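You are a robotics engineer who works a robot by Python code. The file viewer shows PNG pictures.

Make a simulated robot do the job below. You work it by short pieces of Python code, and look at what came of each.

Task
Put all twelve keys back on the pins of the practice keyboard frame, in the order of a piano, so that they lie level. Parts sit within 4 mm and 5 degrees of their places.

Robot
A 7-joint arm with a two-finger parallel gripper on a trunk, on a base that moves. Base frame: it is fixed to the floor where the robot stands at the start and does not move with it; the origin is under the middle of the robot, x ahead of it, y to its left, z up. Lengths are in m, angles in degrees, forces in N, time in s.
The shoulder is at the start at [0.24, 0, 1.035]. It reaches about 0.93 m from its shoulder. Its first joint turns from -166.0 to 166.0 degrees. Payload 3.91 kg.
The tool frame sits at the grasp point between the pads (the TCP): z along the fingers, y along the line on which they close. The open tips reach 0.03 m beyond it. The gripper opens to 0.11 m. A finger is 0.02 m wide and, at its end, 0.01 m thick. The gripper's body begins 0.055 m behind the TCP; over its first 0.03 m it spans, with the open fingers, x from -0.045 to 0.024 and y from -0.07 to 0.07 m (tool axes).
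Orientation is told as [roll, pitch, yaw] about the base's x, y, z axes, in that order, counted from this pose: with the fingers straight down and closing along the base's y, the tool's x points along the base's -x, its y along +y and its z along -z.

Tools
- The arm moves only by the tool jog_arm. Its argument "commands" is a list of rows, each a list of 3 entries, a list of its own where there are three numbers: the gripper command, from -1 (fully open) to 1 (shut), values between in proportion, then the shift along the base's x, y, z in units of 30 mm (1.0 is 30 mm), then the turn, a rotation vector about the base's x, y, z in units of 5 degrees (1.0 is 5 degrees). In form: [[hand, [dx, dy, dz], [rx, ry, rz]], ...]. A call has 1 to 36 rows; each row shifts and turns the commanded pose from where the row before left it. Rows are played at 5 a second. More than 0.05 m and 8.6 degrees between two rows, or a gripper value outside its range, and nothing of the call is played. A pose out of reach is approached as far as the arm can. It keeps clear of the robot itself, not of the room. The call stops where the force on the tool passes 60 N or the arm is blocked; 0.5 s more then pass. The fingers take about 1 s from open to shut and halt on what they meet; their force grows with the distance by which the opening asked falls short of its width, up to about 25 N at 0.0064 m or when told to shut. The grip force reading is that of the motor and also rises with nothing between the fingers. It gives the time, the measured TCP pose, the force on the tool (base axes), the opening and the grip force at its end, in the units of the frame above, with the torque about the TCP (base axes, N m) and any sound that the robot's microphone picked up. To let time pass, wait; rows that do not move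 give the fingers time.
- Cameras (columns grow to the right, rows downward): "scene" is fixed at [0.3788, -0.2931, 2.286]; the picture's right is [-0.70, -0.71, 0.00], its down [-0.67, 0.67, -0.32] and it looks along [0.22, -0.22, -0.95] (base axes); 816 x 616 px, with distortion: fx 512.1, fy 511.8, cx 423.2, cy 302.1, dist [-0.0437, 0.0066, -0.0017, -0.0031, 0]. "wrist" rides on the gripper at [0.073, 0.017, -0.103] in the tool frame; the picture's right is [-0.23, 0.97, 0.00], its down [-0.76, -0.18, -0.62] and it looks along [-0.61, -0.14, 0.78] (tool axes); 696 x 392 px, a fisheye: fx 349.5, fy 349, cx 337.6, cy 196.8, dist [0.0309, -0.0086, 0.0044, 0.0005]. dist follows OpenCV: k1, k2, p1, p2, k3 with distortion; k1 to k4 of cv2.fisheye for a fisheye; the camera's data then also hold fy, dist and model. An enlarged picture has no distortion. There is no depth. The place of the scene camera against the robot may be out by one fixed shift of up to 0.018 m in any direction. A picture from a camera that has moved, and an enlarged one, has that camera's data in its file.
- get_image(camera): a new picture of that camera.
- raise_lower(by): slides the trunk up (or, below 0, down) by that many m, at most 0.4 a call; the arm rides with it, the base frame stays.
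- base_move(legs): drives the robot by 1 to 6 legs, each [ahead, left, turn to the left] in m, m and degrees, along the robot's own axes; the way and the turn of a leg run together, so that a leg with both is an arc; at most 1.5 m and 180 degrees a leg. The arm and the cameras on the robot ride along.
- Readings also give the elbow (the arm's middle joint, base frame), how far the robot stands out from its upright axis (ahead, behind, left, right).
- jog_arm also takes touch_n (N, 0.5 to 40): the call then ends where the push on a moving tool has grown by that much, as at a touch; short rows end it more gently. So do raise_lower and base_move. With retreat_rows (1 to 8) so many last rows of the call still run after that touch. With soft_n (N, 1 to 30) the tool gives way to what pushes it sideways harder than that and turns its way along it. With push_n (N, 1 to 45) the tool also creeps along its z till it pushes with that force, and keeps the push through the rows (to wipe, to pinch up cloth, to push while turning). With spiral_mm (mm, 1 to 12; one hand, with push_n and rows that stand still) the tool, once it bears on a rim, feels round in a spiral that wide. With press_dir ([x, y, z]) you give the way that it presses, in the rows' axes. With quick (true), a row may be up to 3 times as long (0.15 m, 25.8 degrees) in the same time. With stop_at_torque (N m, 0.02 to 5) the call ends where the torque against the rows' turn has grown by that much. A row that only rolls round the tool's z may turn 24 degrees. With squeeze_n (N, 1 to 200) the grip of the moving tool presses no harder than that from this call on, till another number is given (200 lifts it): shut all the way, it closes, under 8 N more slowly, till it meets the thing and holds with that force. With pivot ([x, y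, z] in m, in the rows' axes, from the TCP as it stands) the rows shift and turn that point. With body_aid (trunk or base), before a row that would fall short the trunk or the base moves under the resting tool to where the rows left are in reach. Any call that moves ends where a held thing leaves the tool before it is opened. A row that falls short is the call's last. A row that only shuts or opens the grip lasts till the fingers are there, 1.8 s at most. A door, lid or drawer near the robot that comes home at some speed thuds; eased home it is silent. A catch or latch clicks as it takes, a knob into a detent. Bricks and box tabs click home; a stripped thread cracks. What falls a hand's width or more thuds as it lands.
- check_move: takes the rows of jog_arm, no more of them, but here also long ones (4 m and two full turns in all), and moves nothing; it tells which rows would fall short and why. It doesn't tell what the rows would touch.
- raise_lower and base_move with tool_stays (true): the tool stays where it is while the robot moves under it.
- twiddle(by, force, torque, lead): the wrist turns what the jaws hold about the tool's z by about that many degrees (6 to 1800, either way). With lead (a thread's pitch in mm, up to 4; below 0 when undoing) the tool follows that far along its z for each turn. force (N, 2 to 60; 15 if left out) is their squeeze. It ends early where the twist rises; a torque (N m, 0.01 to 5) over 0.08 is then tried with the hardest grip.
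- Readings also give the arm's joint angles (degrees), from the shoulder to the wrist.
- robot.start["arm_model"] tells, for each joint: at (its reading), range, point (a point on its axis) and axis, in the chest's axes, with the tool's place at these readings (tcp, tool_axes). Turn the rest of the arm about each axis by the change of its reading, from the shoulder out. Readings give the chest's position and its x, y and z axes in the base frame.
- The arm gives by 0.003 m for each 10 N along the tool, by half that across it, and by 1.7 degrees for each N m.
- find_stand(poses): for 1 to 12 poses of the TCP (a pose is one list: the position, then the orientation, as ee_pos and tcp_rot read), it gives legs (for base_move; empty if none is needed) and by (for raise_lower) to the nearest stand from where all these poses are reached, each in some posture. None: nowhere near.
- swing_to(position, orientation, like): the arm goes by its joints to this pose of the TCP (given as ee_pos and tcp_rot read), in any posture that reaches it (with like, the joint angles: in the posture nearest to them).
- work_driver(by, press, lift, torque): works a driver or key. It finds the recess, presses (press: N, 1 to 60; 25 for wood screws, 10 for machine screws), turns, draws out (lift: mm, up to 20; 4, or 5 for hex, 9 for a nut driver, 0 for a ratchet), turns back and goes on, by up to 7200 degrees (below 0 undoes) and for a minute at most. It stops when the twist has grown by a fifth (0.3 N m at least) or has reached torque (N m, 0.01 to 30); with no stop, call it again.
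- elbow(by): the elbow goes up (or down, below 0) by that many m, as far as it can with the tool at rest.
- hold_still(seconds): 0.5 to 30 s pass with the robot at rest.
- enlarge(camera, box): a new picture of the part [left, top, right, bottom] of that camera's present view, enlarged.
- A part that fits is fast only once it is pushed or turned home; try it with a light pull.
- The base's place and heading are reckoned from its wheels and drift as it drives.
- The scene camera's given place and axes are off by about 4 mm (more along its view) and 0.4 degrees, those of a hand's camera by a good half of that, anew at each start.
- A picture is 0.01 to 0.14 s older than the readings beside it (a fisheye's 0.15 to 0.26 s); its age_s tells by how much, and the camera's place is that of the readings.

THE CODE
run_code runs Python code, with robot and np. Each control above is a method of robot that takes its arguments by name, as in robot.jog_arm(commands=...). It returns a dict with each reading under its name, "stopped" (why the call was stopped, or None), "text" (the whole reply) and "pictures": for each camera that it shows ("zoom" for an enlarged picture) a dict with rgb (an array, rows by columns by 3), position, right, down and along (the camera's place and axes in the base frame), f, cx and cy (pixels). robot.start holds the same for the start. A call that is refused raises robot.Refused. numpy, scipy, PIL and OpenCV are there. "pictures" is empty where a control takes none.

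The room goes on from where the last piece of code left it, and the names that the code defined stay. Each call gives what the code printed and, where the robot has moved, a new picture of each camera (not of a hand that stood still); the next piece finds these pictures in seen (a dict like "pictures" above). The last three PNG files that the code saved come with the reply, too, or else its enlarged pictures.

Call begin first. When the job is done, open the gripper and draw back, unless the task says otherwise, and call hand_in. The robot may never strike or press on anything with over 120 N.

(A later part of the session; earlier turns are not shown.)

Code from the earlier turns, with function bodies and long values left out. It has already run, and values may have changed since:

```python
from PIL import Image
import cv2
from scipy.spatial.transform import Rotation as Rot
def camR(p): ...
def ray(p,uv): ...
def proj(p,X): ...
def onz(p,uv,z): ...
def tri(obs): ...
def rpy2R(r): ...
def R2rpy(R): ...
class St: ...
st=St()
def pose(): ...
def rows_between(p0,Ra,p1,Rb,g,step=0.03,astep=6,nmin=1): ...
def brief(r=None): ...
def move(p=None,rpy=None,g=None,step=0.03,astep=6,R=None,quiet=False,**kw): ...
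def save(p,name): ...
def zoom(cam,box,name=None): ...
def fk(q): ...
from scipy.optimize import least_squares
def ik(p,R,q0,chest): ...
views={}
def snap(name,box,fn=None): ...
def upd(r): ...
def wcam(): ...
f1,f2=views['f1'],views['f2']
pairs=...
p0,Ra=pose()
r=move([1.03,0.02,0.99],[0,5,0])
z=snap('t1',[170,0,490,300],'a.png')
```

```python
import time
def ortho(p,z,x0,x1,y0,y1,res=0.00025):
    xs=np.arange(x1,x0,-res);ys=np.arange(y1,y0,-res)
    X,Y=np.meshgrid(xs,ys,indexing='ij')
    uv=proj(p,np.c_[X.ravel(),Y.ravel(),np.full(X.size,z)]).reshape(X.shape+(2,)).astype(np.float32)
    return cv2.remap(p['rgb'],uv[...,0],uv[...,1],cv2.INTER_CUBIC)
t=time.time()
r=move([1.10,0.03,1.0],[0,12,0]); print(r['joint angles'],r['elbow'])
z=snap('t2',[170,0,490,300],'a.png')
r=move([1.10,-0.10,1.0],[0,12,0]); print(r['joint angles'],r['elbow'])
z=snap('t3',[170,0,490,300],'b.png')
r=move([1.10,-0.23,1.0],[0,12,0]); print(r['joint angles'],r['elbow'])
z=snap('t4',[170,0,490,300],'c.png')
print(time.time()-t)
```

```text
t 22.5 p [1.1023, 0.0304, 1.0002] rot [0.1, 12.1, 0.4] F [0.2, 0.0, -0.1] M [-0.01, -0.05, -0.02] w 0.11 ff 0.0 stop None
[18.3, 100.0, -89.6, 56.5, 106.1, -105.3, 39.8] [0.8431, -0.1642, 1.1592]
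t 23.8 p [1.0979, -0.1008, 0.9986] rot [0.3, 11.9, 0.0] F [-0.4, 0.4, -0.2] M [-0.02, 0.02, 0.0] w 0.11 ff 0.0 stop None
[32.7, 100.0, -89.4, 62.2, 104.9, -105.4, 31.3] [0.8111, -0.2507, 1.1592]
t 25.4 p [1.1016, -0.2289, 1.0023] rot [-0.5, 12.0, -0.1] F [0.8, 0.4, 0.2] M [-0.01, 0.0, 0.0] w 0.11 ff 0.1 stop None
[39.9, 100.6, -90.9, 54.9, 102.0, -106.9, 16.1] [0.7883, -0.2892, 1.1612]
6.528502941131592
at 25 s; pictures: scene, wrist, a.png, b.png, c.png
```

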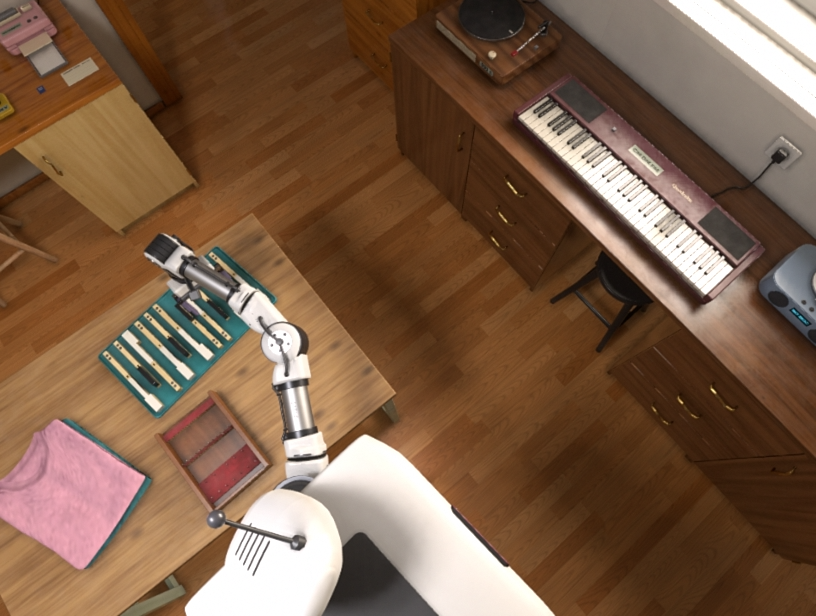

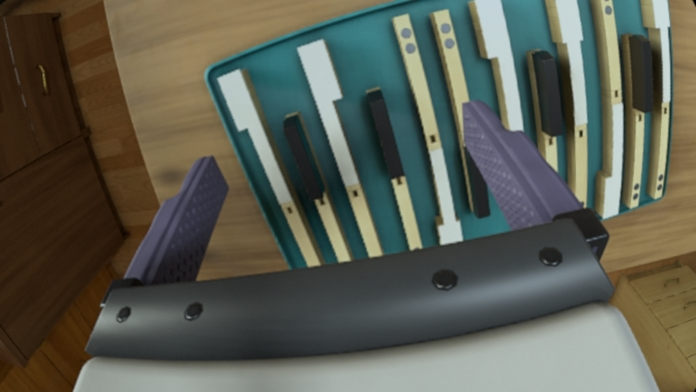

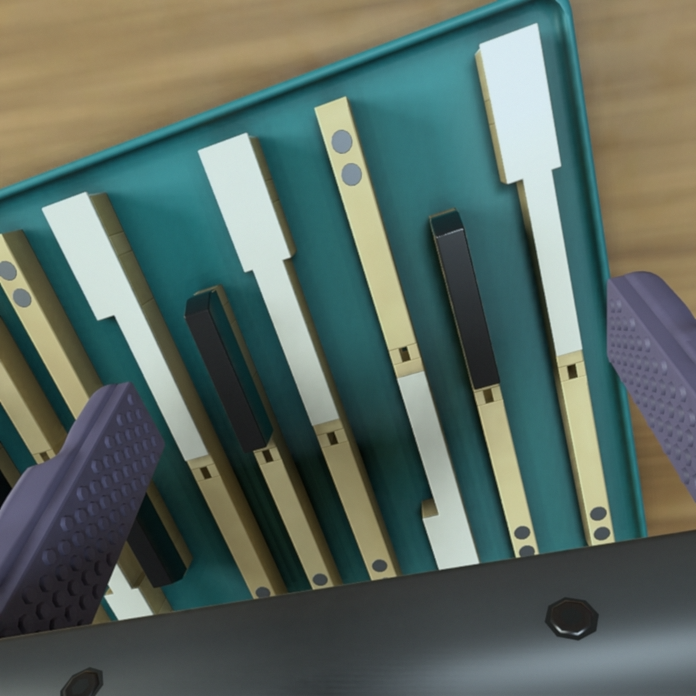

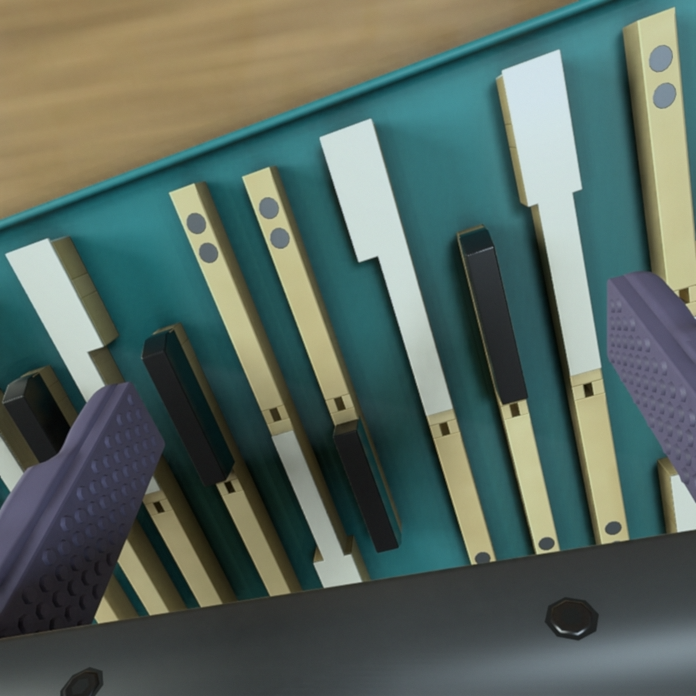

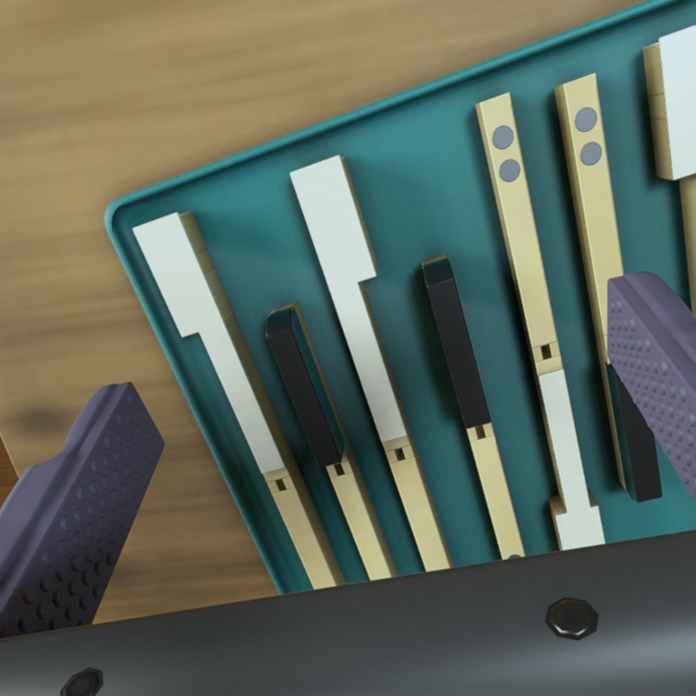

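```python
t1,t2,t3,t4=[views[k] for k in ('t1','t2','t3','t4')]
print(tri([(t1,(393,267)),(t2,(342,141)),(t3,(660,58))]))
print(tri([(t3,(196,223)),(t4,(503,137))]))
print(tri([(t3,(275,414)),(t4,(546,351))]))
print(tri([(t2,(333,438)),(t3,(589,390)),(t1,(372,513))]))
print('white corner',tri([(t2,(199,150)),(t3,(502,70)),(t1,(255,275))]))
print('black top rear',tri([(t3,(526,400)),(t2,(267,448))]))
im=np.hstack([ortho(t2,0.842,0.98,1.28,-0.05,0.15,0.0004),ortho(t3,0.842,0.98,1.28,-0.19,-0.05,0.0004),ortho(t4,0.842,0.98,1.28,-0.35,-0.19,0.0004)])
Image.fromarray(im).save('a.png')
```

```text
(array([1.0472, 0.0221, 0.821 ]), [array([-3. , -8.5]), array([-5.1,  1.2]), array([8.3, 8.6])])
(array([ 1.0601, -0.1732,  0.835 ]), [array([0.4, 1.2]), array([-0.2, -1.5])])
(array([ 1.1502, -0.1658,  0.8349]), [array([0.2, 1.1]), array([-0.2, -1.3])])
(array([ 1.1771, -0.0151,  0.823 ]), [array([-7.1,  1.5]), array([5.9, 5.9]), array([ 1.6, -6.9])])
white corner (array([ 1.0373, -0.0376,  0.8213]), [array([-5.4,  0.6]), array([7.6, 8.7]), array([-2.9, -7.9])])
black top rear (array([ 1.1756, -0.0469,  0.8197]), [array([0.5, 3.2]), array([-0.5, -3. ])])
at 25 s; pictures: a.png
```

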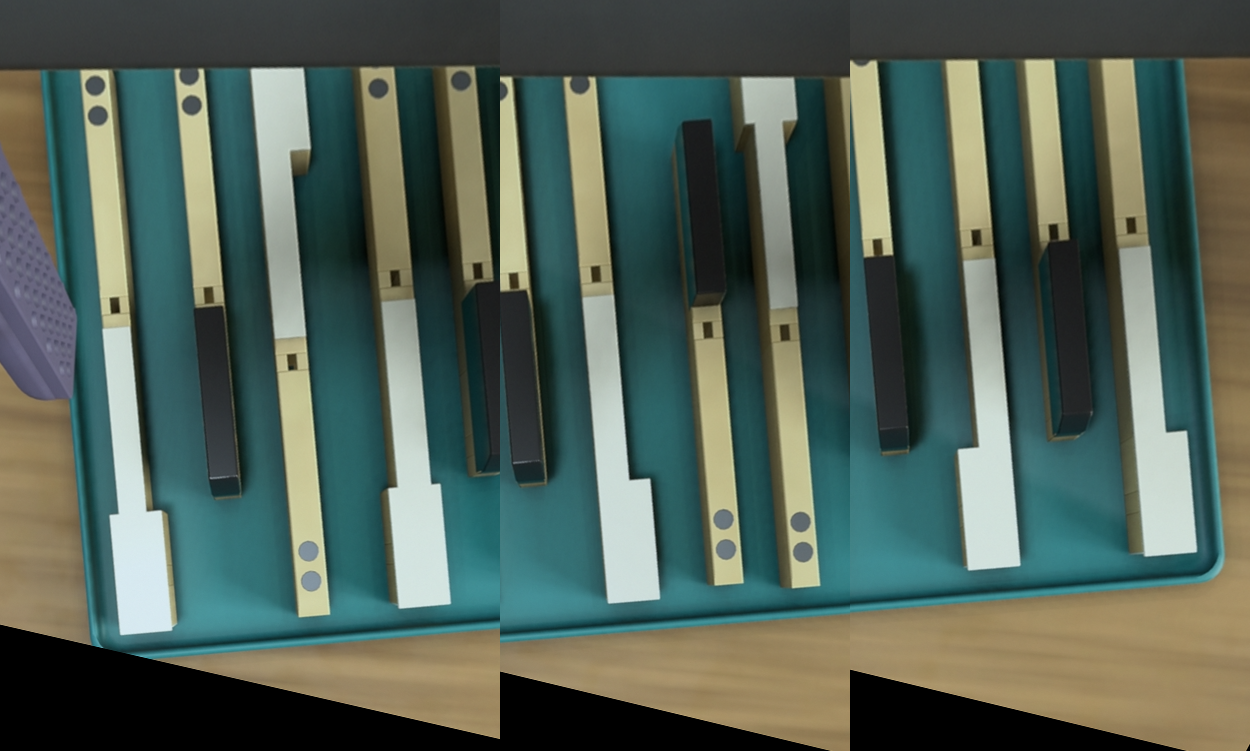

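```python
def shift(a,b):
    ga=cv2.cvtColor(a['rgb'],cv2.COLOR_RGB2GRAY).astype(np.float32)[:380];gb=cv2.cvtColor(b['rgb'],cv2.COLOR_RGB2GRAY).astype(np.float32)[:380]
    return np.round(cv2.phaseCorrelate(ga,gb)[0],2)
upd(robot.hold_still(seconds=1.0)); brief()
za=zoom('wrist',[170,0,490,300]); print(shift(t4,za), za['position'],t4['position'])
box=[280,0,440,160]
ref=zoom('wrist',box); Pref=onz(ref,[(348,190)],0.835)
def test(d):
    r=upd(robot.jog_arm(commands=[[-1,list(np.array(d)/0.03),[0,0,0]]])); brief()
    a=zoom('wrist',box); print('   img',shift(ref,a),'pred',proj(a,Pref)[0]-(348,190))
    r=upd(robot.hold_still(seconds=0.5)); 
    a=zoom('wrist',box); print('   img',shift(ref,a),'pred',proj(a,Pref)[0]-(348,190), r['ee_pos'],r['tcp_rot'])
print(ref['f'])
test([0,0,0]);test([0,0.005,0]);test([0,-0.005,0]);test([0,-0.005,0]);test([0,0.005,0]);test([0.005,0,0]);test([-0.005,0,0])
```

```text
t 26.4 p [1.1016, -0.2293, 1.0022] rot [-0.5, 12.0, -0.1] F [0.4, -0.2, -0.6] M [-0.01, -0.01, 0.01] w 0.11 ff 0.0 stop None
[-0.83  0.24] [ 1.0518 -0.2105  1.1165] [ 1.0518 -0.21    1.1165]
1291.7
t 26.7 p [1.1016, -0.2293, 1.0023] rot [-0.5, 12.0, -0.1] F [0.6, 0.0, -0.1] M [0.02, 0.02, 0.01] w 0.11 ff 0.1 stop None
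   img [-0.02 -0.07] pred [-0.3126 -1.1646]
   img [-0.01 -0.08] pred [-0.3126 -1.1646] [1.1016, -0.2293, 1.0023] [-0.5, 12.0, -0.1]
t 27.9 p [1.1015, -0.2243, 1.0015] rot [-0.5, 12.0, -0.1] F [-0.2, 0.0, 0.3] M [0.0, -0.03, 0.03] w 0.11 ff 0.1 stop None
   img [-25.1    9.65] pred [-25.6473   3.8541]
   img [-26.69   8.71] pred [-25.0318   6.3072] [1.1011, -0.2245, 1.0015] [-0.4, 12.0, -0.1]
t 29.0 p [1.1012, -0.229, 1.0019] rot [-0.4, 12.0, -0.1] F [-0.2, 0.3, -0.2] M [-0.02, 0.02, -0.01] w 0.11 ff 0.0 stop None
   img [-6.08  3.41] pred [ 0.0105 -9.0817]
   img [-1.12  1.73] pred [ 0.9605 -9.0697] [1.1011, -0.2292, 1.0018] [-0.4, 12.0, -0.1]
t 30.1 p [1.1023, -0.2352, 1.0035] rot [-0.4, 12.0, -0.1] F [0.1, 0.1, 0.0] M [0.01, 0.01, -0.04] w 0.11 ff 0.0 stop None
   img [19.15 -2.95] pred [25.4232 -6.7072]
   img [22.76 -4.36] pred [25.7742 -6.5072] [1.1022, -0.2352, 1.0037] [-0.4, 12.0, -0.1]
t 31.1 p [1.1011, -0.2301, 1.0009] rot [-0.5, 12.0, -0.1] F [1.3, -0.1, -0.5] M [0.03, -0.01, 0.0] w 0.11 ff 0.0 stop None
   img [ 1.47 -0.6 ] pred [-3.6397 -0.0641]
   img [-3.38  2.97] pred [-2.401  -0.0339] [1.1011, -0.2304, 1.0011] [-0.4, 12.0, -0.1]
t 32.1 p [1.1059, -0.229, 1.0004] rot [-0.4, 12.1, -0.1] F [-0.2, -0.1, 0.1] M [-0.01, 0.0, -0.01] w 0.11 ff 0.0 stop None
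   img [-3.68 -8.22] pred [ -4.0418 -19.3749]
   img [-0.2  -0.12] pred [ -8.4227 -29.9495] [1.1057, -0.2292, 0.9999] [-0.5, 12.0, -0.1]
t 33.3 p [1.1015, -0.229, 1.0026] rot [-0.5, 12.0, -0.2] F [0.6, 0.5, -0.1] M [0.02, -0.01, -0.01] w 0.11 ff 0.0 stop None
   img [0.53 0.93] pred [-4.5933  3.5343]
   img [0.13 3.15] pred [-3.2064  4.9782] [1.1012, -0.2293, 1.0027] [-0.4, 12.0, -0.1]
at 34 s; pictures: scene, wrist, 070_zoom.png, 072_zoom.png, 074_zoom.png
```

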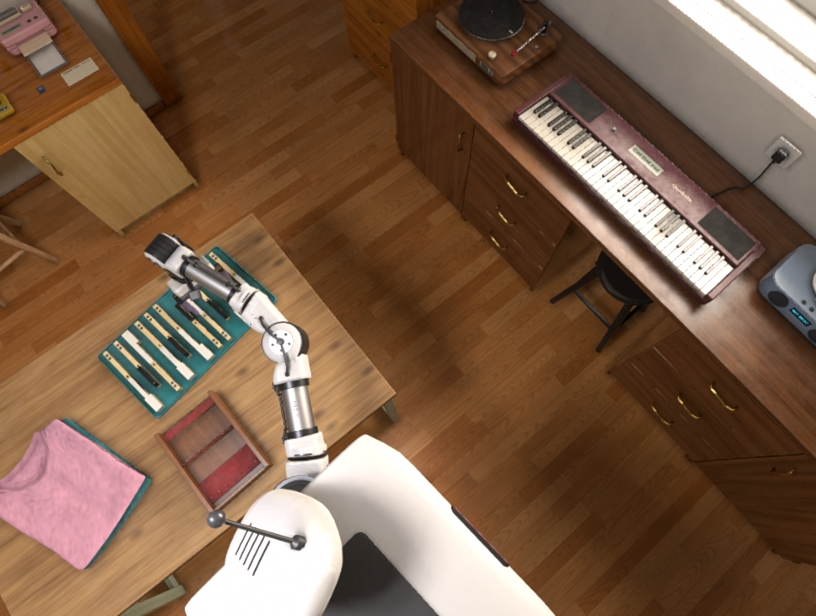

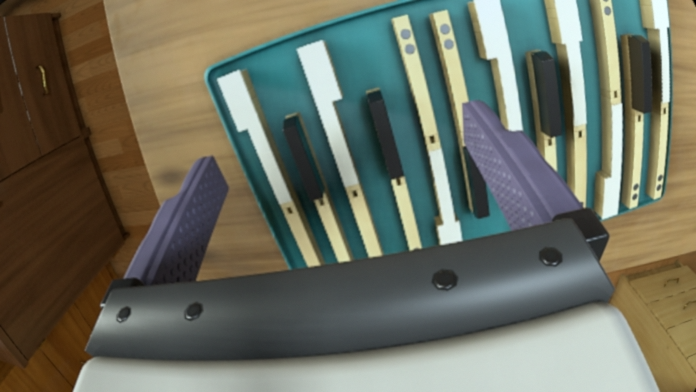

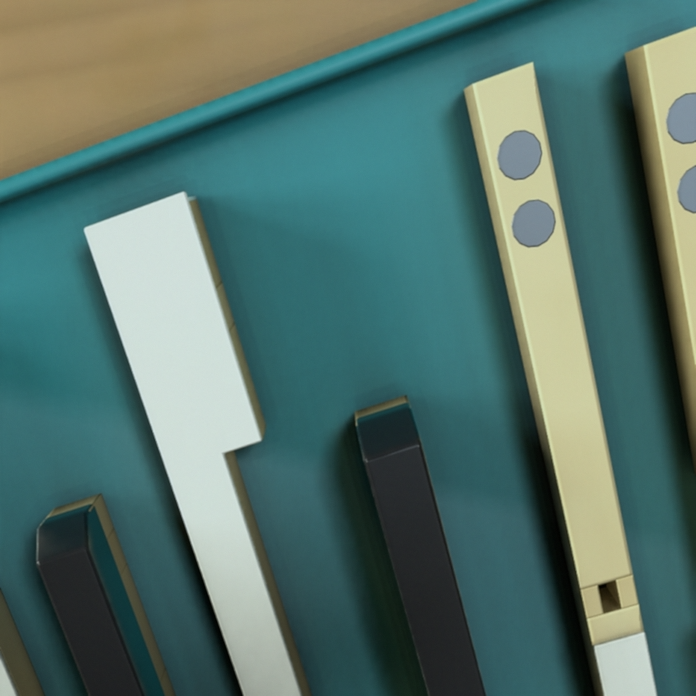

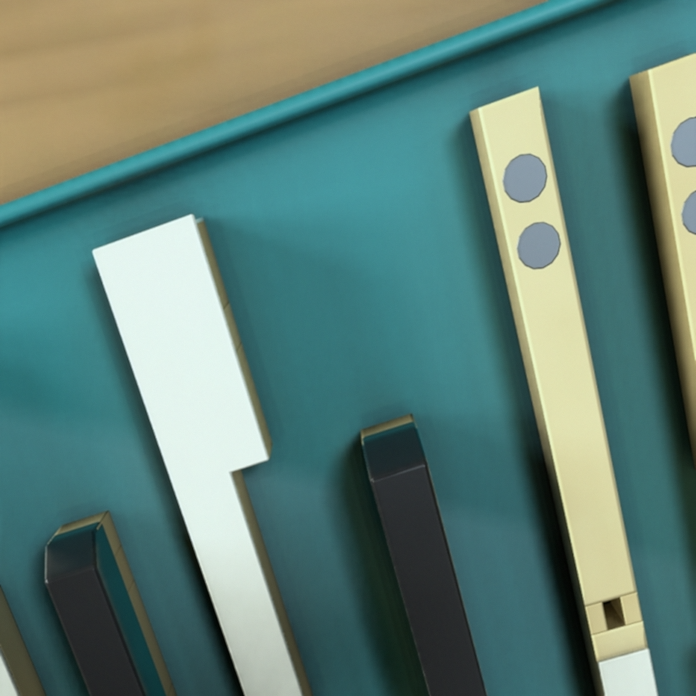

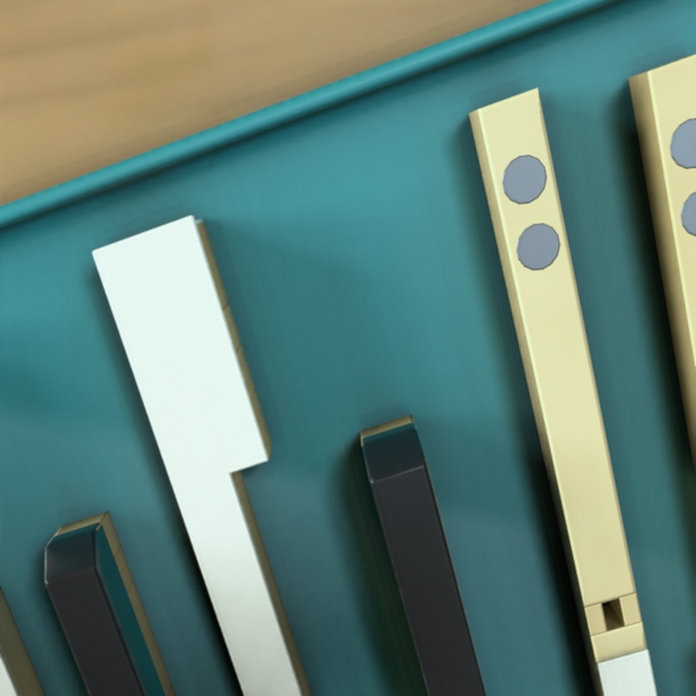

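```python
# commanded pose tracking
st.cp=np.array([1.1013,-0.2295,1.0020]); st.cR=rpy2R([-0.4,12,-0.1]); st.log=[]
def resync():
    st.cp,st.cR=pose()
def go(p=None,rpy=None,g=None,step=0.03,astep=6,R=None,quiet=False,settle=2,nmin=1,**kw):
    if g is not None: st.g=g
    p1=st.cp.copy() if p is None else np.array(p,float)
    Rb=R if R is not None else (st.cR if rpy is None else rpy2R(rpy))
    rows=rows_between(st.cp,st.cR,p1,Rb,st.g,step,astep,nmin)+[[float(st.g),[0,0,0],[0,0,0]]]*settle
    while rows:
        r=upd(robot.jog_arm(commands=rows[:36],**kw)); rows=rows[36:]
        if r['stopped']: break
    if r['stopped']: resync()
    else:
        st.cp,st.cR=p1,Rb
        a,b=pose(); st.log.append(np.r_[a-p1,Rot.from_matrix(b@Rb.T).as_rotvec(degrees=True)])
        if np.linalg.norm(a-p1)>0.004 or np.linalg.norm(st.log[-1][3:])>1.2: print('!! pose differs from command',st.log[-1])
    if not quiet or r['stopped']: brief()
    return r
def canreach(p,rpy=None,R=None):
    return robot.check_move(commands=rows_between(st.cp,st.cR,p,R if R is not None else rpy2R(rpy),st.g,0.04,8)[:36])['text']
PF=1400.;PX=(-0.62,0.62);PY=(-0.78,0.36)
def pano(boxes=None,F=PF,PX=PX,PY=PY):
    boxes=boxes or [[170,0,330,130],[260,0,420,130],[350,0,510,130],[160,110,320,270],[260,110,420,270],[360,110,520,270]]
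    W=int((PX[1]-PX[0])*F);H=int((PY[1]-PY[0])*F);cx=-PX[0]*F;cy=-PY[0]*F
    acc=np.zeros((H,W,3),np.float32);ws=np.zeros((H,W),np.float32)
    for b in boxes:
        z=zoom('wrist',b); s=F/z['f']; M=np.array([[s,0,cx-s*z['cx']],[0,s,cy-s*z['cy']]])
        h,w=z['rgb'].shape[:2]
        wt=np.minimum.outer(np.minimum(np.arange(h),np.arange(h)[::-1]),np.minimum(np.arange(w),np.arange(w)[::-1])).astype(np.float32)**2
        im=cv2.warpAffine(z['rgb'].astype(np.float32),M,(W,H),flags=cv2.INTER_CUBIC);wt=cv2.warpAffine(wt,M,(W,H))
        acc+=im*wt[...,None];ws+=wt
    out={k:z[k] for k in ('position','right','down','along')}
    out.update(rgb=np.clip(acc/np.maximum(ws,1e-6)[...,None],0,255).astype(np.uint8),f=F,cx=cx,cy=cy,tcp=pose(),cmd=(st.cp.copy(),st.cR.copy()),w=st.r['gripper_width'])
    return out
def show(im,name,maxs=1200):
    if isinstance(im,dict): im=im['rgb']
    s=min(1,maxs/max(im.shape[:2]))
    if s<1: im=cv2.resize(im,None,fx=s,fy=s,interpolation=cv2.INTER_AREA)
    Image.fromarray(im).save(name)
t=time.time()
go([1.10,-0.23,0.97],[0,12,0])
v=pano(); print(time.time()-t); show(v,'a.png')
TV=[v]
```

```text
t 34.6 p [1.0994, -0.2294, 0.9699] rot [0.1, 12.0, 0.0] F [-0.5, -0.9, 0.1] M [0.02, -0.01, 0.0] w 0.11 ff 0.1 stop None
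12.992006540298462
at 35 s; pictures: scene, wrist, a.png
```

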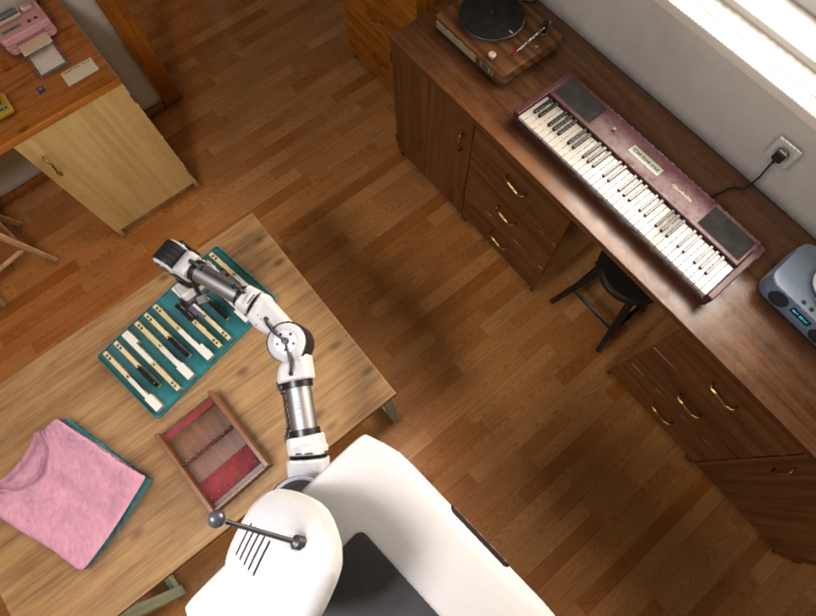

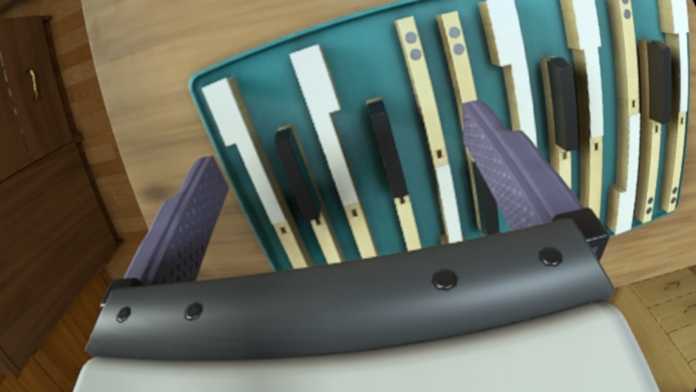

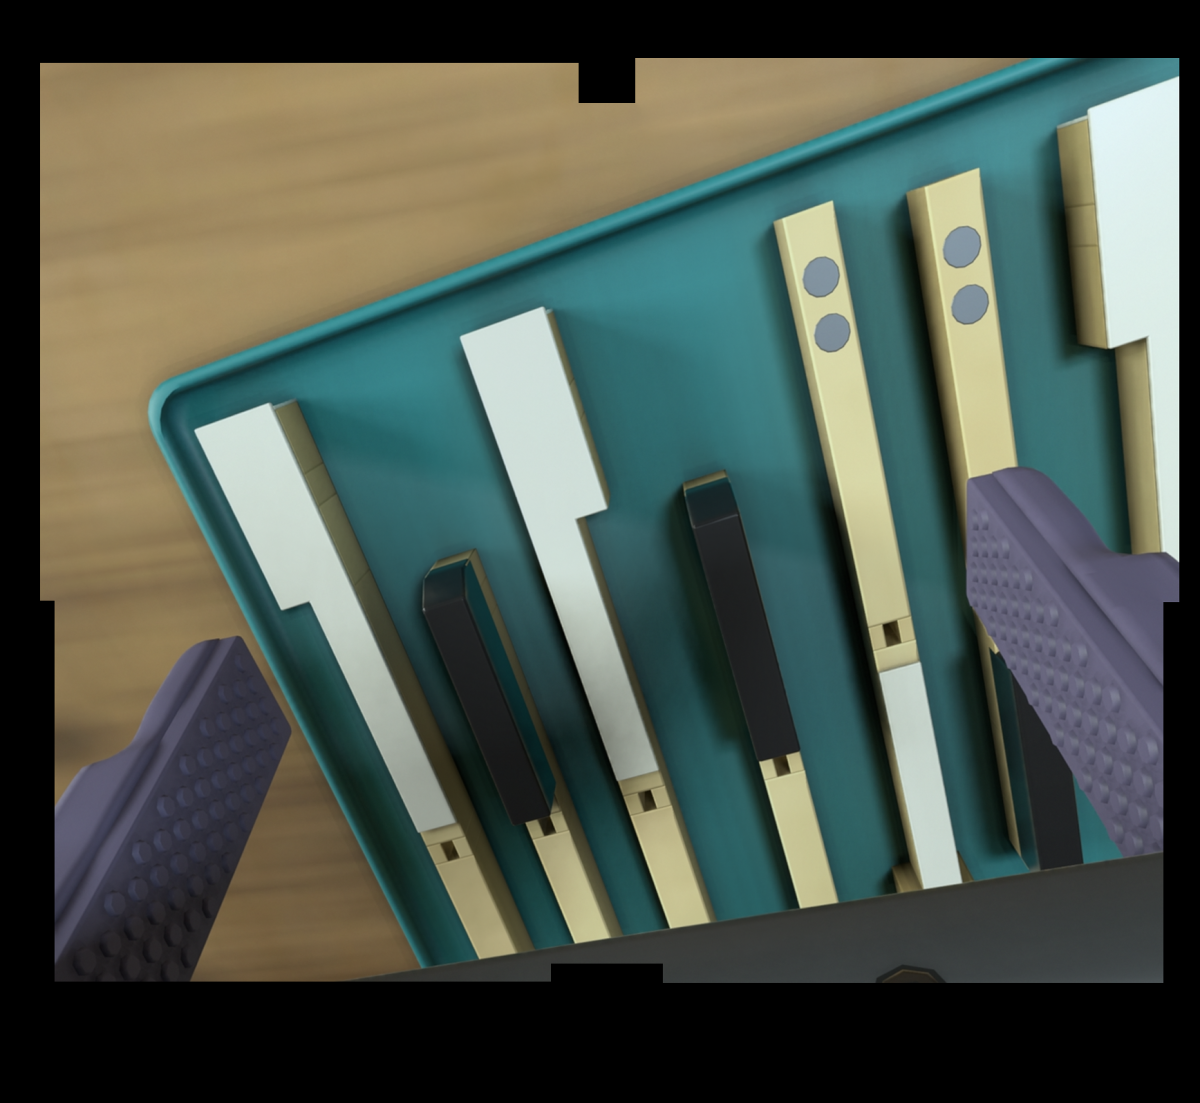

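```python
PY=(-0.72,0.24)
def pano2(): return pano(PY=PY)
plan=[([1.10,-0.15,0.97],[0,12,0]),([1.10,-0.06,0.97],[0,12,0]),([1.10,0.03,0.97],[0,12,0]),([1.09,0.09,0.97],[0,12,0]),([1.12,0.02,0.98],[0,0,80]),([1.13,-0.12,0.98],[0,0,80]),([1.14,-0.04,0.98],[0,0,160]),([1.14,0.04,0.98],[0,0,178]),([1.15,-0.14,0.98],[0,0,170])]
for p,o in plan:
    c=canreach(p,o)
    if 'every' not in c: print(p,o,c); continue
    r=go(p,o); print(r['joint angles'])
    if r['stopped']: break
    TV.append(pano2())
ims=[cv2.resize(v['rgb'],(500,387),interpolation=cv2.INTER_AREA) for v in TV[1:]]
while len(ims)%3: ims.append(ims[0]*0)
show(np.vstack([np.hstack(ims[i:i+3]) for i in range(0,len(ims),3)]),'a.png',1500)
```

```text
t 35.8 p [1.0974, -0.1497, 0.9701] rot [0.0, 12.0, 0.0] F [0.7, -0.4, -0.1] M [0.0, -0.01, 0.0] w 0.11 ff 0.0 stop None
[37.1, 98.0, -90.8, 62.7, 103.0, -103.6, 26.7]
t 37.1 p [1.0994, -0.0597, 0.9692] rot [0.1, 12.1, -0.1] F [0.9, -0.2, -1.3] M [-0.02, 0.03, -0.02] w 0.11 ff 0.2 stop None
[29.1, 97.7, -90.2, 62.8, 103.8, -103.2, 35.1]
t 38.1 p [1.0996, 0.029, 0.9692] rot [0.1, 12.1, -0.2] F [0.1, 0.0, 0.3] M [0.01, 0.0, 0.0] w 0.11 ff 0.0 stop None
[19.4, 97.9, -91.4, 59.2, 105.3, -101.9, 41.1]
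t 39.2 p [1.0897, 0.0889, 0.9694] rot [0.1, 12.0, -0.1] F [-0.8, 0.2, 0.0] M [0.02, -0.01, -0.01] w 0.11 ff 0.1 stop None
[13.6, 97.0, -90.0, 57.9, 104.5, -102.1, 45.9]
t 42.5 p [1.1182, 0.0206, 0.9782] rot [0.0, -0.2, 80.1] F [-0.5, -0.2, -0.1] M [-0.04, -0.03, 0.0] w 0.11 ff 0.0 stop None
[24.1, 97.7, -87.4, 67.2, 96.1, -95.3, -36.4]
t 44.0 p [1.1302, -0.1205, 0.9791] rot [0.0, -0.1, 79.9] F [0.7, -0.8, -0.4] M [-0.01, -0.01, -0.01] w 0.11 ff 0.0 stop None
[36.4, 97.3, -86.7, 66.3, 95.5, -95.9, -49.5]
t 47.3 p [1.1398, -0.0407, 0.9805] rot [-0.2, -0.1, 159.8] F [-0.4, -0.1, 0.4] M [0.0, 0.0, 0.0] w 0.11 ff 0.1 stop None
[27.5, 95.6, -84.6, 63.0, 92.8, -97.2, -123.8]
t 48.6 p [1.1404, 0.0403, 0.9809] rot [0.1, 0.3, 177.8] F [0.0, 0.2, 0.1] M [-0.02, -0.01, 0.0] w 0.11 ff 0.0 stop None
[18.2, 97.1, -86.5, 58.5, 93.9, -96.6, -137.1]
t 50.5 p [1.1473, -0.1394, 0.978] rot [-0.1, -0.1, 170.0] F [-0.3, 0.3, -0.3] M [0.0, -0.02, -0.03] w 0.11 ff 0.0 stop None
[34.3, 96.8, -85.6, 59.0, 93.8, -97.3, -144.6]
at 51 s; pictures: scene, wrist, a.png
```

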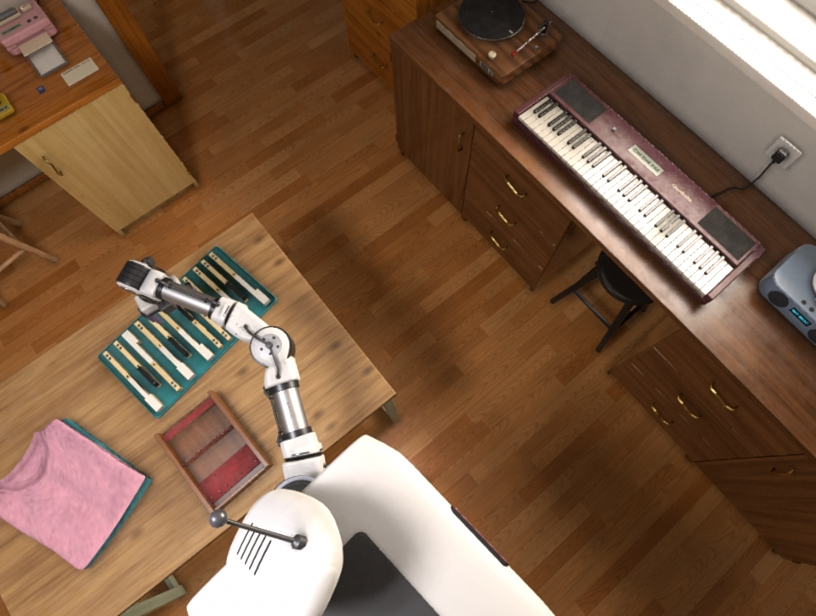

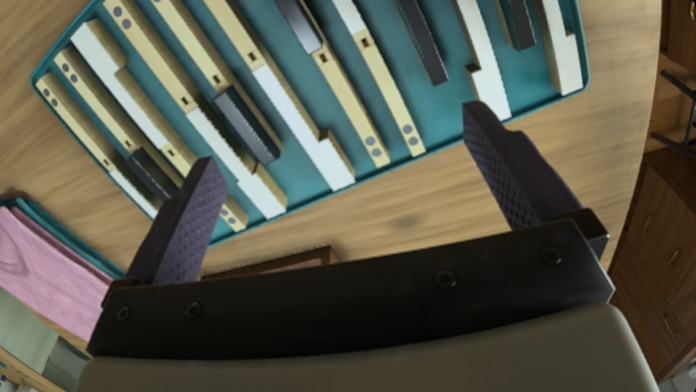

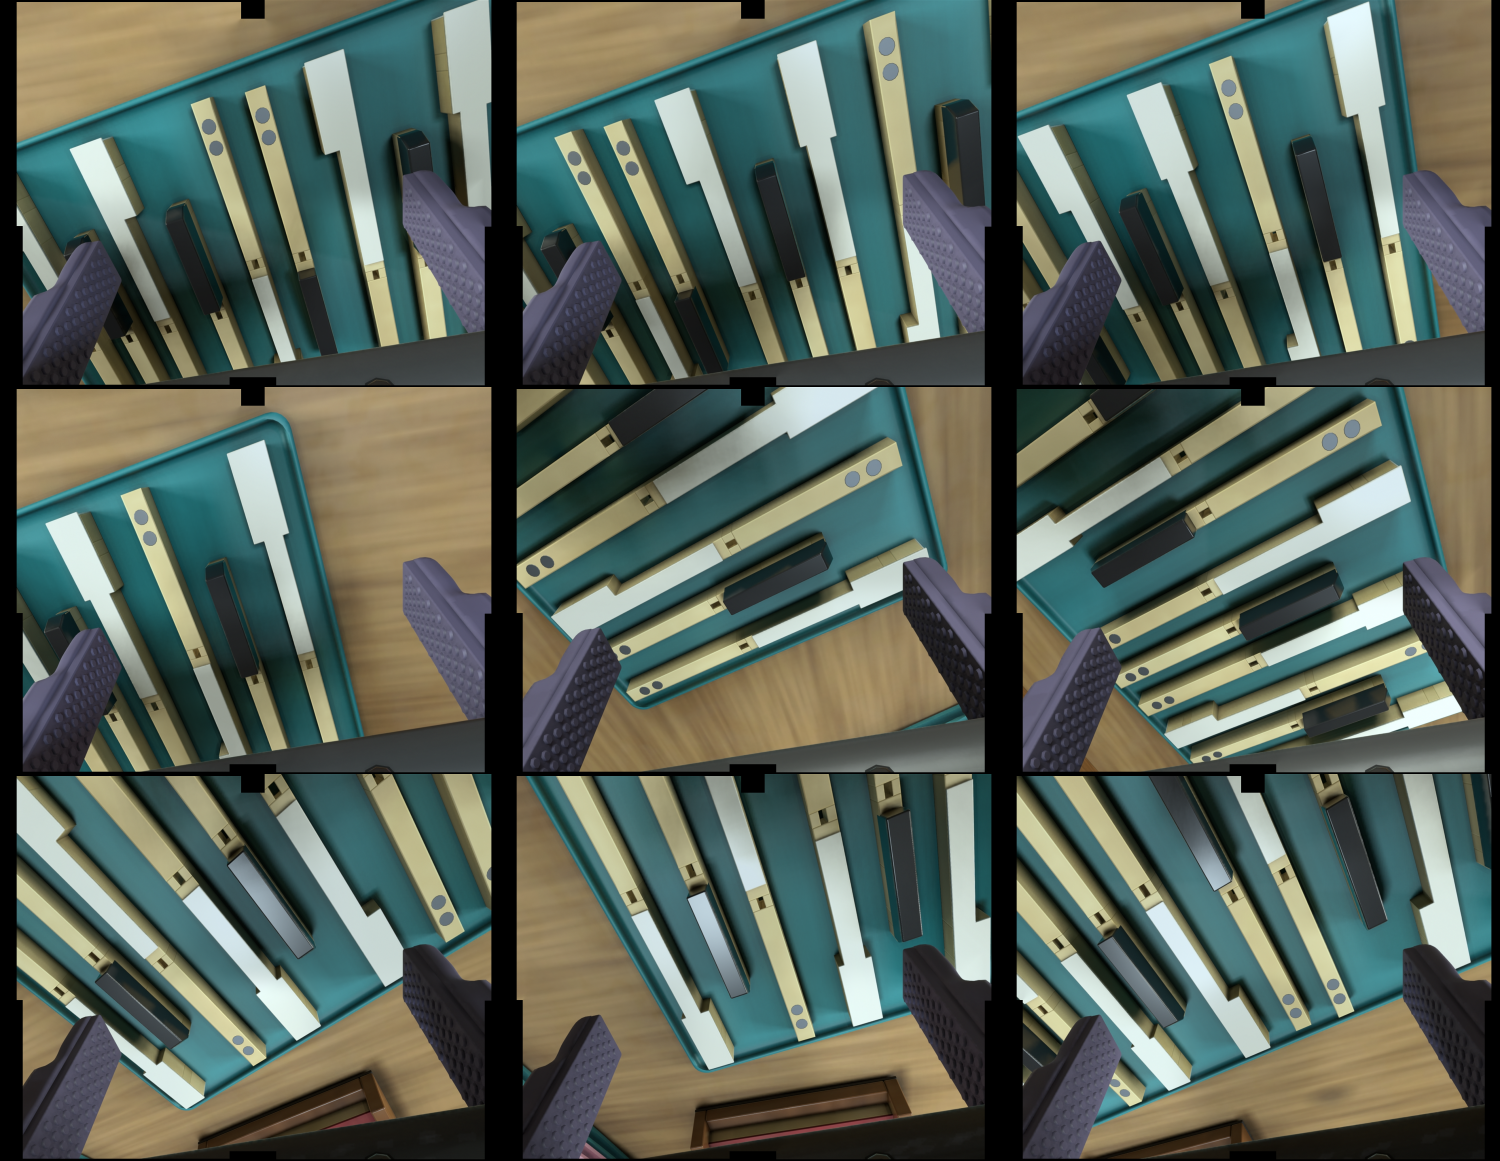

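```python
from scipy import ndimage as ndi
def blobs(v,z=0.832,x0=1.0,x1=1.30,y0=-0.34,y1=0.16,res=0.0002):
    im=ortho(v,z,x0,x1,y0,y1,res).astype(np.float32)
    yel=(im[...,0]-im[...,2])/(im[...,0]+im[...,2]+10)
    br=im.sum(2)/3
    out=[]
    wood=(yel>0.08)&(br>45)
    # dots
    m=(np.abs(yel+0.04)<0.11)&(br>25)&~wood
    m=ndi.binary_opening(m,iterations=2)
    lab,n=ndi.label(m)
    for i,sl in enumerate(ndi.find_objects(lab)):
        a=(lab[sl]==i+1); A=a.sum()*res*res*1e6
        h,w=a.shape
        if 38<A<62 and abs(h-w)<4 and a.sum()/(h*w)>0.72:
            c=ndi.center_of_mass(a); out.append(('d',x1-(c[0]+sl[0].start)*res,y1-(c[1]+sl[1].start)*res,A))
    # slots
    bg=ndi.grey_closing(br,size=(29,29))
    m=(br<0.72*bg)&(bg>60)
    m=ndi.binary_opening(m,iterations=3)
    lab,n=ndi.label(m)
    for i,sl in enumerate(ndi.find_objects(lab)):
        a=(lab[sl]==i+1); A=a.sum()*res*res*1e6
        h,w=a.shape
        if 17<A<30 and 5.2<h*res*1e3<7.4 and 3.4<w*res*1e3<5.2 and a.sum()/(h*w)>0.72:
            c=ndi.center_of_mass(a); out.append(('s',x1-(c[0]+sl[0].start)*res,y1-(c[1]+sl[1].start)*res,A))
    return out,im
BL=[]
for v in TV:
    b,im=blobs(v); BL.append(b); print([(k,round(x,4),round(y,4),round(A)) for k,x,y,A in b])
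b,im=blobs(TV[3]); show(im[200:1300,100:1300].astype(np.uint8),'a.png')
```

```text
[('d', np.float64(1.0747), np.float64(-0.1404), 57), ('d', np.float64(1.0736), np.float64(-0.1724), 58), ('d', np.float64(1.0622), np.float64(-0.1415), 57), ('d', np.float64(1.0611), np.float64(-0.1735), 58), ('s', np.float64(1.1955), np.float64(-0.3057), 28), ('s', np.float64(1.193), np.float64(-0.2736), 25), ('s', np.float64(1.1903), np.float64(-0.2417), 28), ('s', np.float64(1.1868), np.float64(-0.2008), 26)]
[('d', np.float64(1.0747), np.float64(-0.1401), 56), ('d', np.float64(1.0736), np.float64(-0.1719), 56), ('d', np.float64(1.0623), np.float64(-0.1411), 56), ('d', np.float64(1.0611), np.float64(-0.173), 56), ('s', np.float64(1.1919), np.float64(-0.2728), 28), ('s', np.float64(1.1897), np.float64(-0.241), 28), ('s', np.float64(1.186), np.float64(-0.2003), 25), ('s', np.float64(1.1765), np.float64(-0.0872), 28), ('s', np.float64(1.152), np.float64(-0.1654), 28)]
[('d', np.float64(1.0757), np.float64(-0.135), 56), ('d', np.float64(1.0747), np.float64(-0.167), 57), ('d', np.float64(1.0632), np.float64(-0.1361), 56), ('d', np.float64(1.0622), np.float64(-0.1681), 57), ('d', np.float64(1.058), np.float64(0.0227), 57), ('d', np.float64(1.0456), np.float64(0.0216), 57), ('s', np.float64(1.1772), np.float64(-0.0815), 28), ('s', np.float64(1.1743), np.float64(-0.0475), 27), ('s', np.float64(1.1543), np.float64(-0.128), 28), ('s', np.float64(1.0838), np.float64(0.0452), 23)]
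[('d', np.float64(1.059), np.float64(0.0253), 58), ('d', np.float64(1.0465), np.float64(0.0243), 58), ('s', np.float64(1.1727), np.float64(-0.0112), 28), ('s', np.float64(1.1663), np.float64(0.0666), 28), ('s', np.float64(1.1621), np.float64(0.1059), 28)]
[('d', np.float64(1.0573), np.float64(0.028), 58), ('d', np.float64(1.0448), np.float64(0.027), 58), ('s', np.float64(1.1641), np.float64(0.0694), 28), ('s', np.float64(1.1598), np.float64(0.1085), 27)]
[('d', np.float64(1.2643), np.float64(-0.002), 54), ('d', np.float64(1.2532), np.float64(0.1149), 56), ('d', np.float64(1.2518), np.float64(-0.0031), 54), ('d', np.float64(1.2449), np.float64(0.0746), 56), ('d', np.float64(1.2407), np.float64(0.1138), 55), ('d', np.float64(1.0593), np.float64(0.0257), 58), ('d', np.float64(1.0468), np.float64(0.0246), 57), ('s', np.float64(1.1659), np.float64(0.0674), 28)]
[('d', np.float64(1.2669), np.float64(-0.0445), 55), ('d', np.float64(1.2639), np.float64(-0.0103), 54), ('d', np.float64(1.2573), np.float64(-0.0796), 54), ('d', np.float64(1.2544), np.float64(-0.0456), 55), ('d', np.float64(1.2514), np.float64(-0.0114), 53), ('d', np.float64(1.2447), np.float64(0.0658), 55), ('d', np.float64(1.0767), np.float64(-0.1395), 56), ('d', np.float64(1.0642), np.float64(-0.1405), 56), ('d', np.float64(1.0596), np.float64(0.0178), 58), ('s', np.float64(1.1881), np.float64(-0.1997), 28), ('s', np.float64(1.1785), np.float64(-0.0865), 28), ('s', np.float64(1.1661), np.float64(0.0588), 28), ('s', np.float64(1.1541), np.float64(-0.1648), 28), ('s', np.float64(1.1164), np.float64(-0.1766), 24)]
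[('d', np.float64(1.0765), np.float64(-0.1347), 57), ('d', np.float64(1.064), np.float64(-0.1358), 57), ('d', np.float64(1.0588), np.float64(0.0234), 58), ('d', np.float64(1.0463), np.float64(0.0223), 58), ('s', np.float64(1.1613), np.float64(0.1041), 28)]
[('d', np.float64(1.0605), np.float64(0.0279), 59), ('d', np.float64(1.048), np.float64(0.0268), 59)]
[('d', np.float64(1.078), np.float64(-0.1379), 57), ('d', np.float64(1.077), np.float64(-0.1698), 59), ('d', np.float64(1.0655), np.float64(-0.139), 57), ('d', np.float64(1.0645), np.float64(-0.1709), 59), ('d', np.float64(1.0478), np.float64(0.0187), 60), ('s', np.float64(1.1886), np.float64(-0.1979), 22)]
at 51 s; pictures: a.png
```

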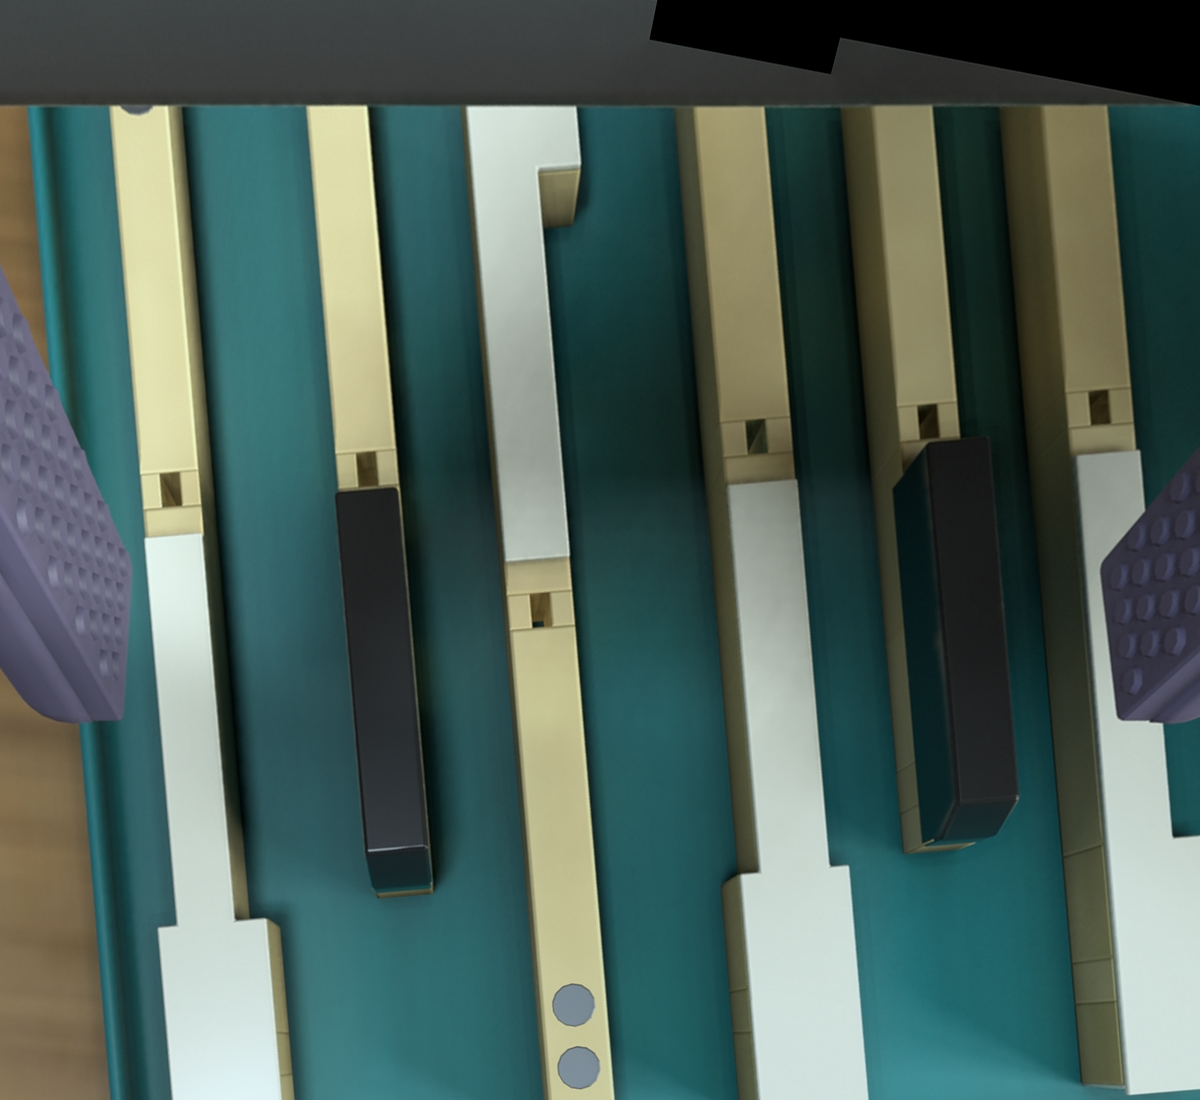

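```python
# cluster detections
pts=[];obs=[]
for vi,b in enumerate(BL):
    for k,x,y,A in b:
        if k=='s' and (A<26.5 or x<1.14): continue
        uv=proj(TV[vi],[x,y,0.832])[0]
        for j,(kk,xx,yy) in enumerate(pts):
            if kk==k and abs(x-xx)<0.0055 and abs(y-yy)<0.013: break
        else:
            pts.append((k,x,y)); j=len(pts)-1
        obs.append((vi,j,uv))
def withpose(v,d):
    o=dict(v); Rm=Rot.from_rotvec(np.radians(d[3:6])).as_matrix()
    o['position']=np.array(v['position'])+np.array(d[:3])*1e-3
    for k in('right','down','along'): o[k]=Rm@np.array(v[k])
    return o
def orthonorm(v):
    U,_,Vt=np.linalg.svd(camR(v)); M=U@Vt; v['right'],v['down'],v['along']=M
for v in TV: orthonorm(v)
nv=len(TV)
def f(x):
    D=x[:6*nv].reshape(nv,6);z=x[6*nv];P=x[6*nv+1:].reshape(-1,2)
    vs=[withpose(v,d) for v,d in zip(TV,D)]
    res=[(proj(vs[vi],[P[j,0],P[j,1],z])[0]-uv)/0.5 for vi,j,uv in obs]
    return np.r_[np.ravel(res),(D[:,:3]/2).ravel(),(D[:,3:]/0.4).ravel()]
x0=np.r_[np.zeros(6*nv),0.832,np.array([(x,y) for k,x,y in pts]).ravel()]
s=least_squares(f,x0,x_scale=np.r_[np.ones(6*nv),np.full(1+2*len(pts),1e-3)])
print('z',s.x[6*nv],'rms',np.sqrt(np.mean(s.fun[:2*len(obs)]**2))*0.5)
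print(np.round(s.x[:6*nv].reshape(nv,6),2))
for v in TV:
    p,R=v['tcp'];cp,cR=v['cmd']
    print('cam in read tool',R.T@(v['position']-p)*1e3,Rot.from_matrix(R.T@camR(v).T).as_euler('xyz',degrees=True),' in cmd',cR.T@(v['position']-cp)*1e3,Rot.from_matrix(cR.T@camR(v).T).as_euler('xyz',degrees=True))
```

```text
z 0.825063441245882 rms 0.07744890070847164
[[ 0.08  0.9  -0.63  0.19  0.01  0.11]
 [-0.    2.92  0.69  0.11  0.05  0.14]
 [-1.21 -0.02  0.49  0.2  -0.05 -0.1 ]
 [-0.99  0.7  -0.64  0.    0.2   0.12]
 [-0.15 -0.34  0.02 -0.02  0.07  0.02]
 [-0.27 -2.1   0.16 -0.06  0.17 -0.08]
 [-0.33  0.37  0.01  0.2   0.06  0.09]
 [ 1.73 -0.79 -0.27 -0.02 -0.08 -0.09]
 [ 0.48 -1.23 -0.17 -0.22 -0.09  0.11]
 [ 0.66 -0.41  0.35  0.06 -0.12 -0.14]]
cam in read tool [  72.9836   17.2795 -102.8439] [-38.6138   0.1508 103.2516]  in cmd [  73.5497   17.7    -102.6513] [-38.5909   0.2481 103.2517]
cam in read tool [  71.5749   16.2    -101.5376] [-38.5634   0.1677 103.3301]  in cmd [  74.1389   16.5    -101.0948] [-38.5634   0.1677 103.3301]
cam in read tool [  72.2932   18.3937 -102.7986] [-38.7255  -0.1667 103.0791]  in cmd [  72.503    18.6    -102.0559] [-38.6007  -0.0716 103.1767]
cam in read tool [  71.7822   19.1106 -103.1115] [-38.6723  -0.1112 103.1214]  in cmd [  71.7621   18.1    -102.4179] [-38.5427   0.0039 103.317 ]
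cam in read tool [  73.7282   18.089  -101.8663] [-38.6955  -0.0664 103.1522]  in cmd [  73.8663   16.9    -101.255 ] [-38.668    0.0512 103.2501]
cam in read tool [  71.8617   14.8036 -102.9515] [-38.5142  -0.0053 103.1266]  in cmd [  71.968    16.5544 -100.9   ] [-38.709    0.0401 103.0265]
cam in read tool [  73.3591   15.9513 -101.9282] [-38.5962  -0.0286 103.1855]  in cmd [  73.9666   15.7958 -100.9   ] [-38.6936  -0.0058 103.2855]
cam in read tool [  72.1065   16.8419 -102.0854] [-38.5616   0.0569 103.073 ]  in cmd [  72.2755   18.1765 -102.4   ] [-38.7043  -0.1153 103.2732]
cam in read tool [  73.8809   15.6727 -101.3874] [-38.6822   0.1196 103.0043]  in cmd [  73.6837   15.4379 -102.7   ] [-38.3674   0.1495 103.2053]
cam in read tool [  75.0326   16.9199 -102.8608] [-38.6539  -0.0417 103.1817]  in cmd [  72.4487   16.9773 -100.7   ] [-38.774   -0.1162 103.182 ]
at 51 s; pictures: none, as the robot has not moved
```

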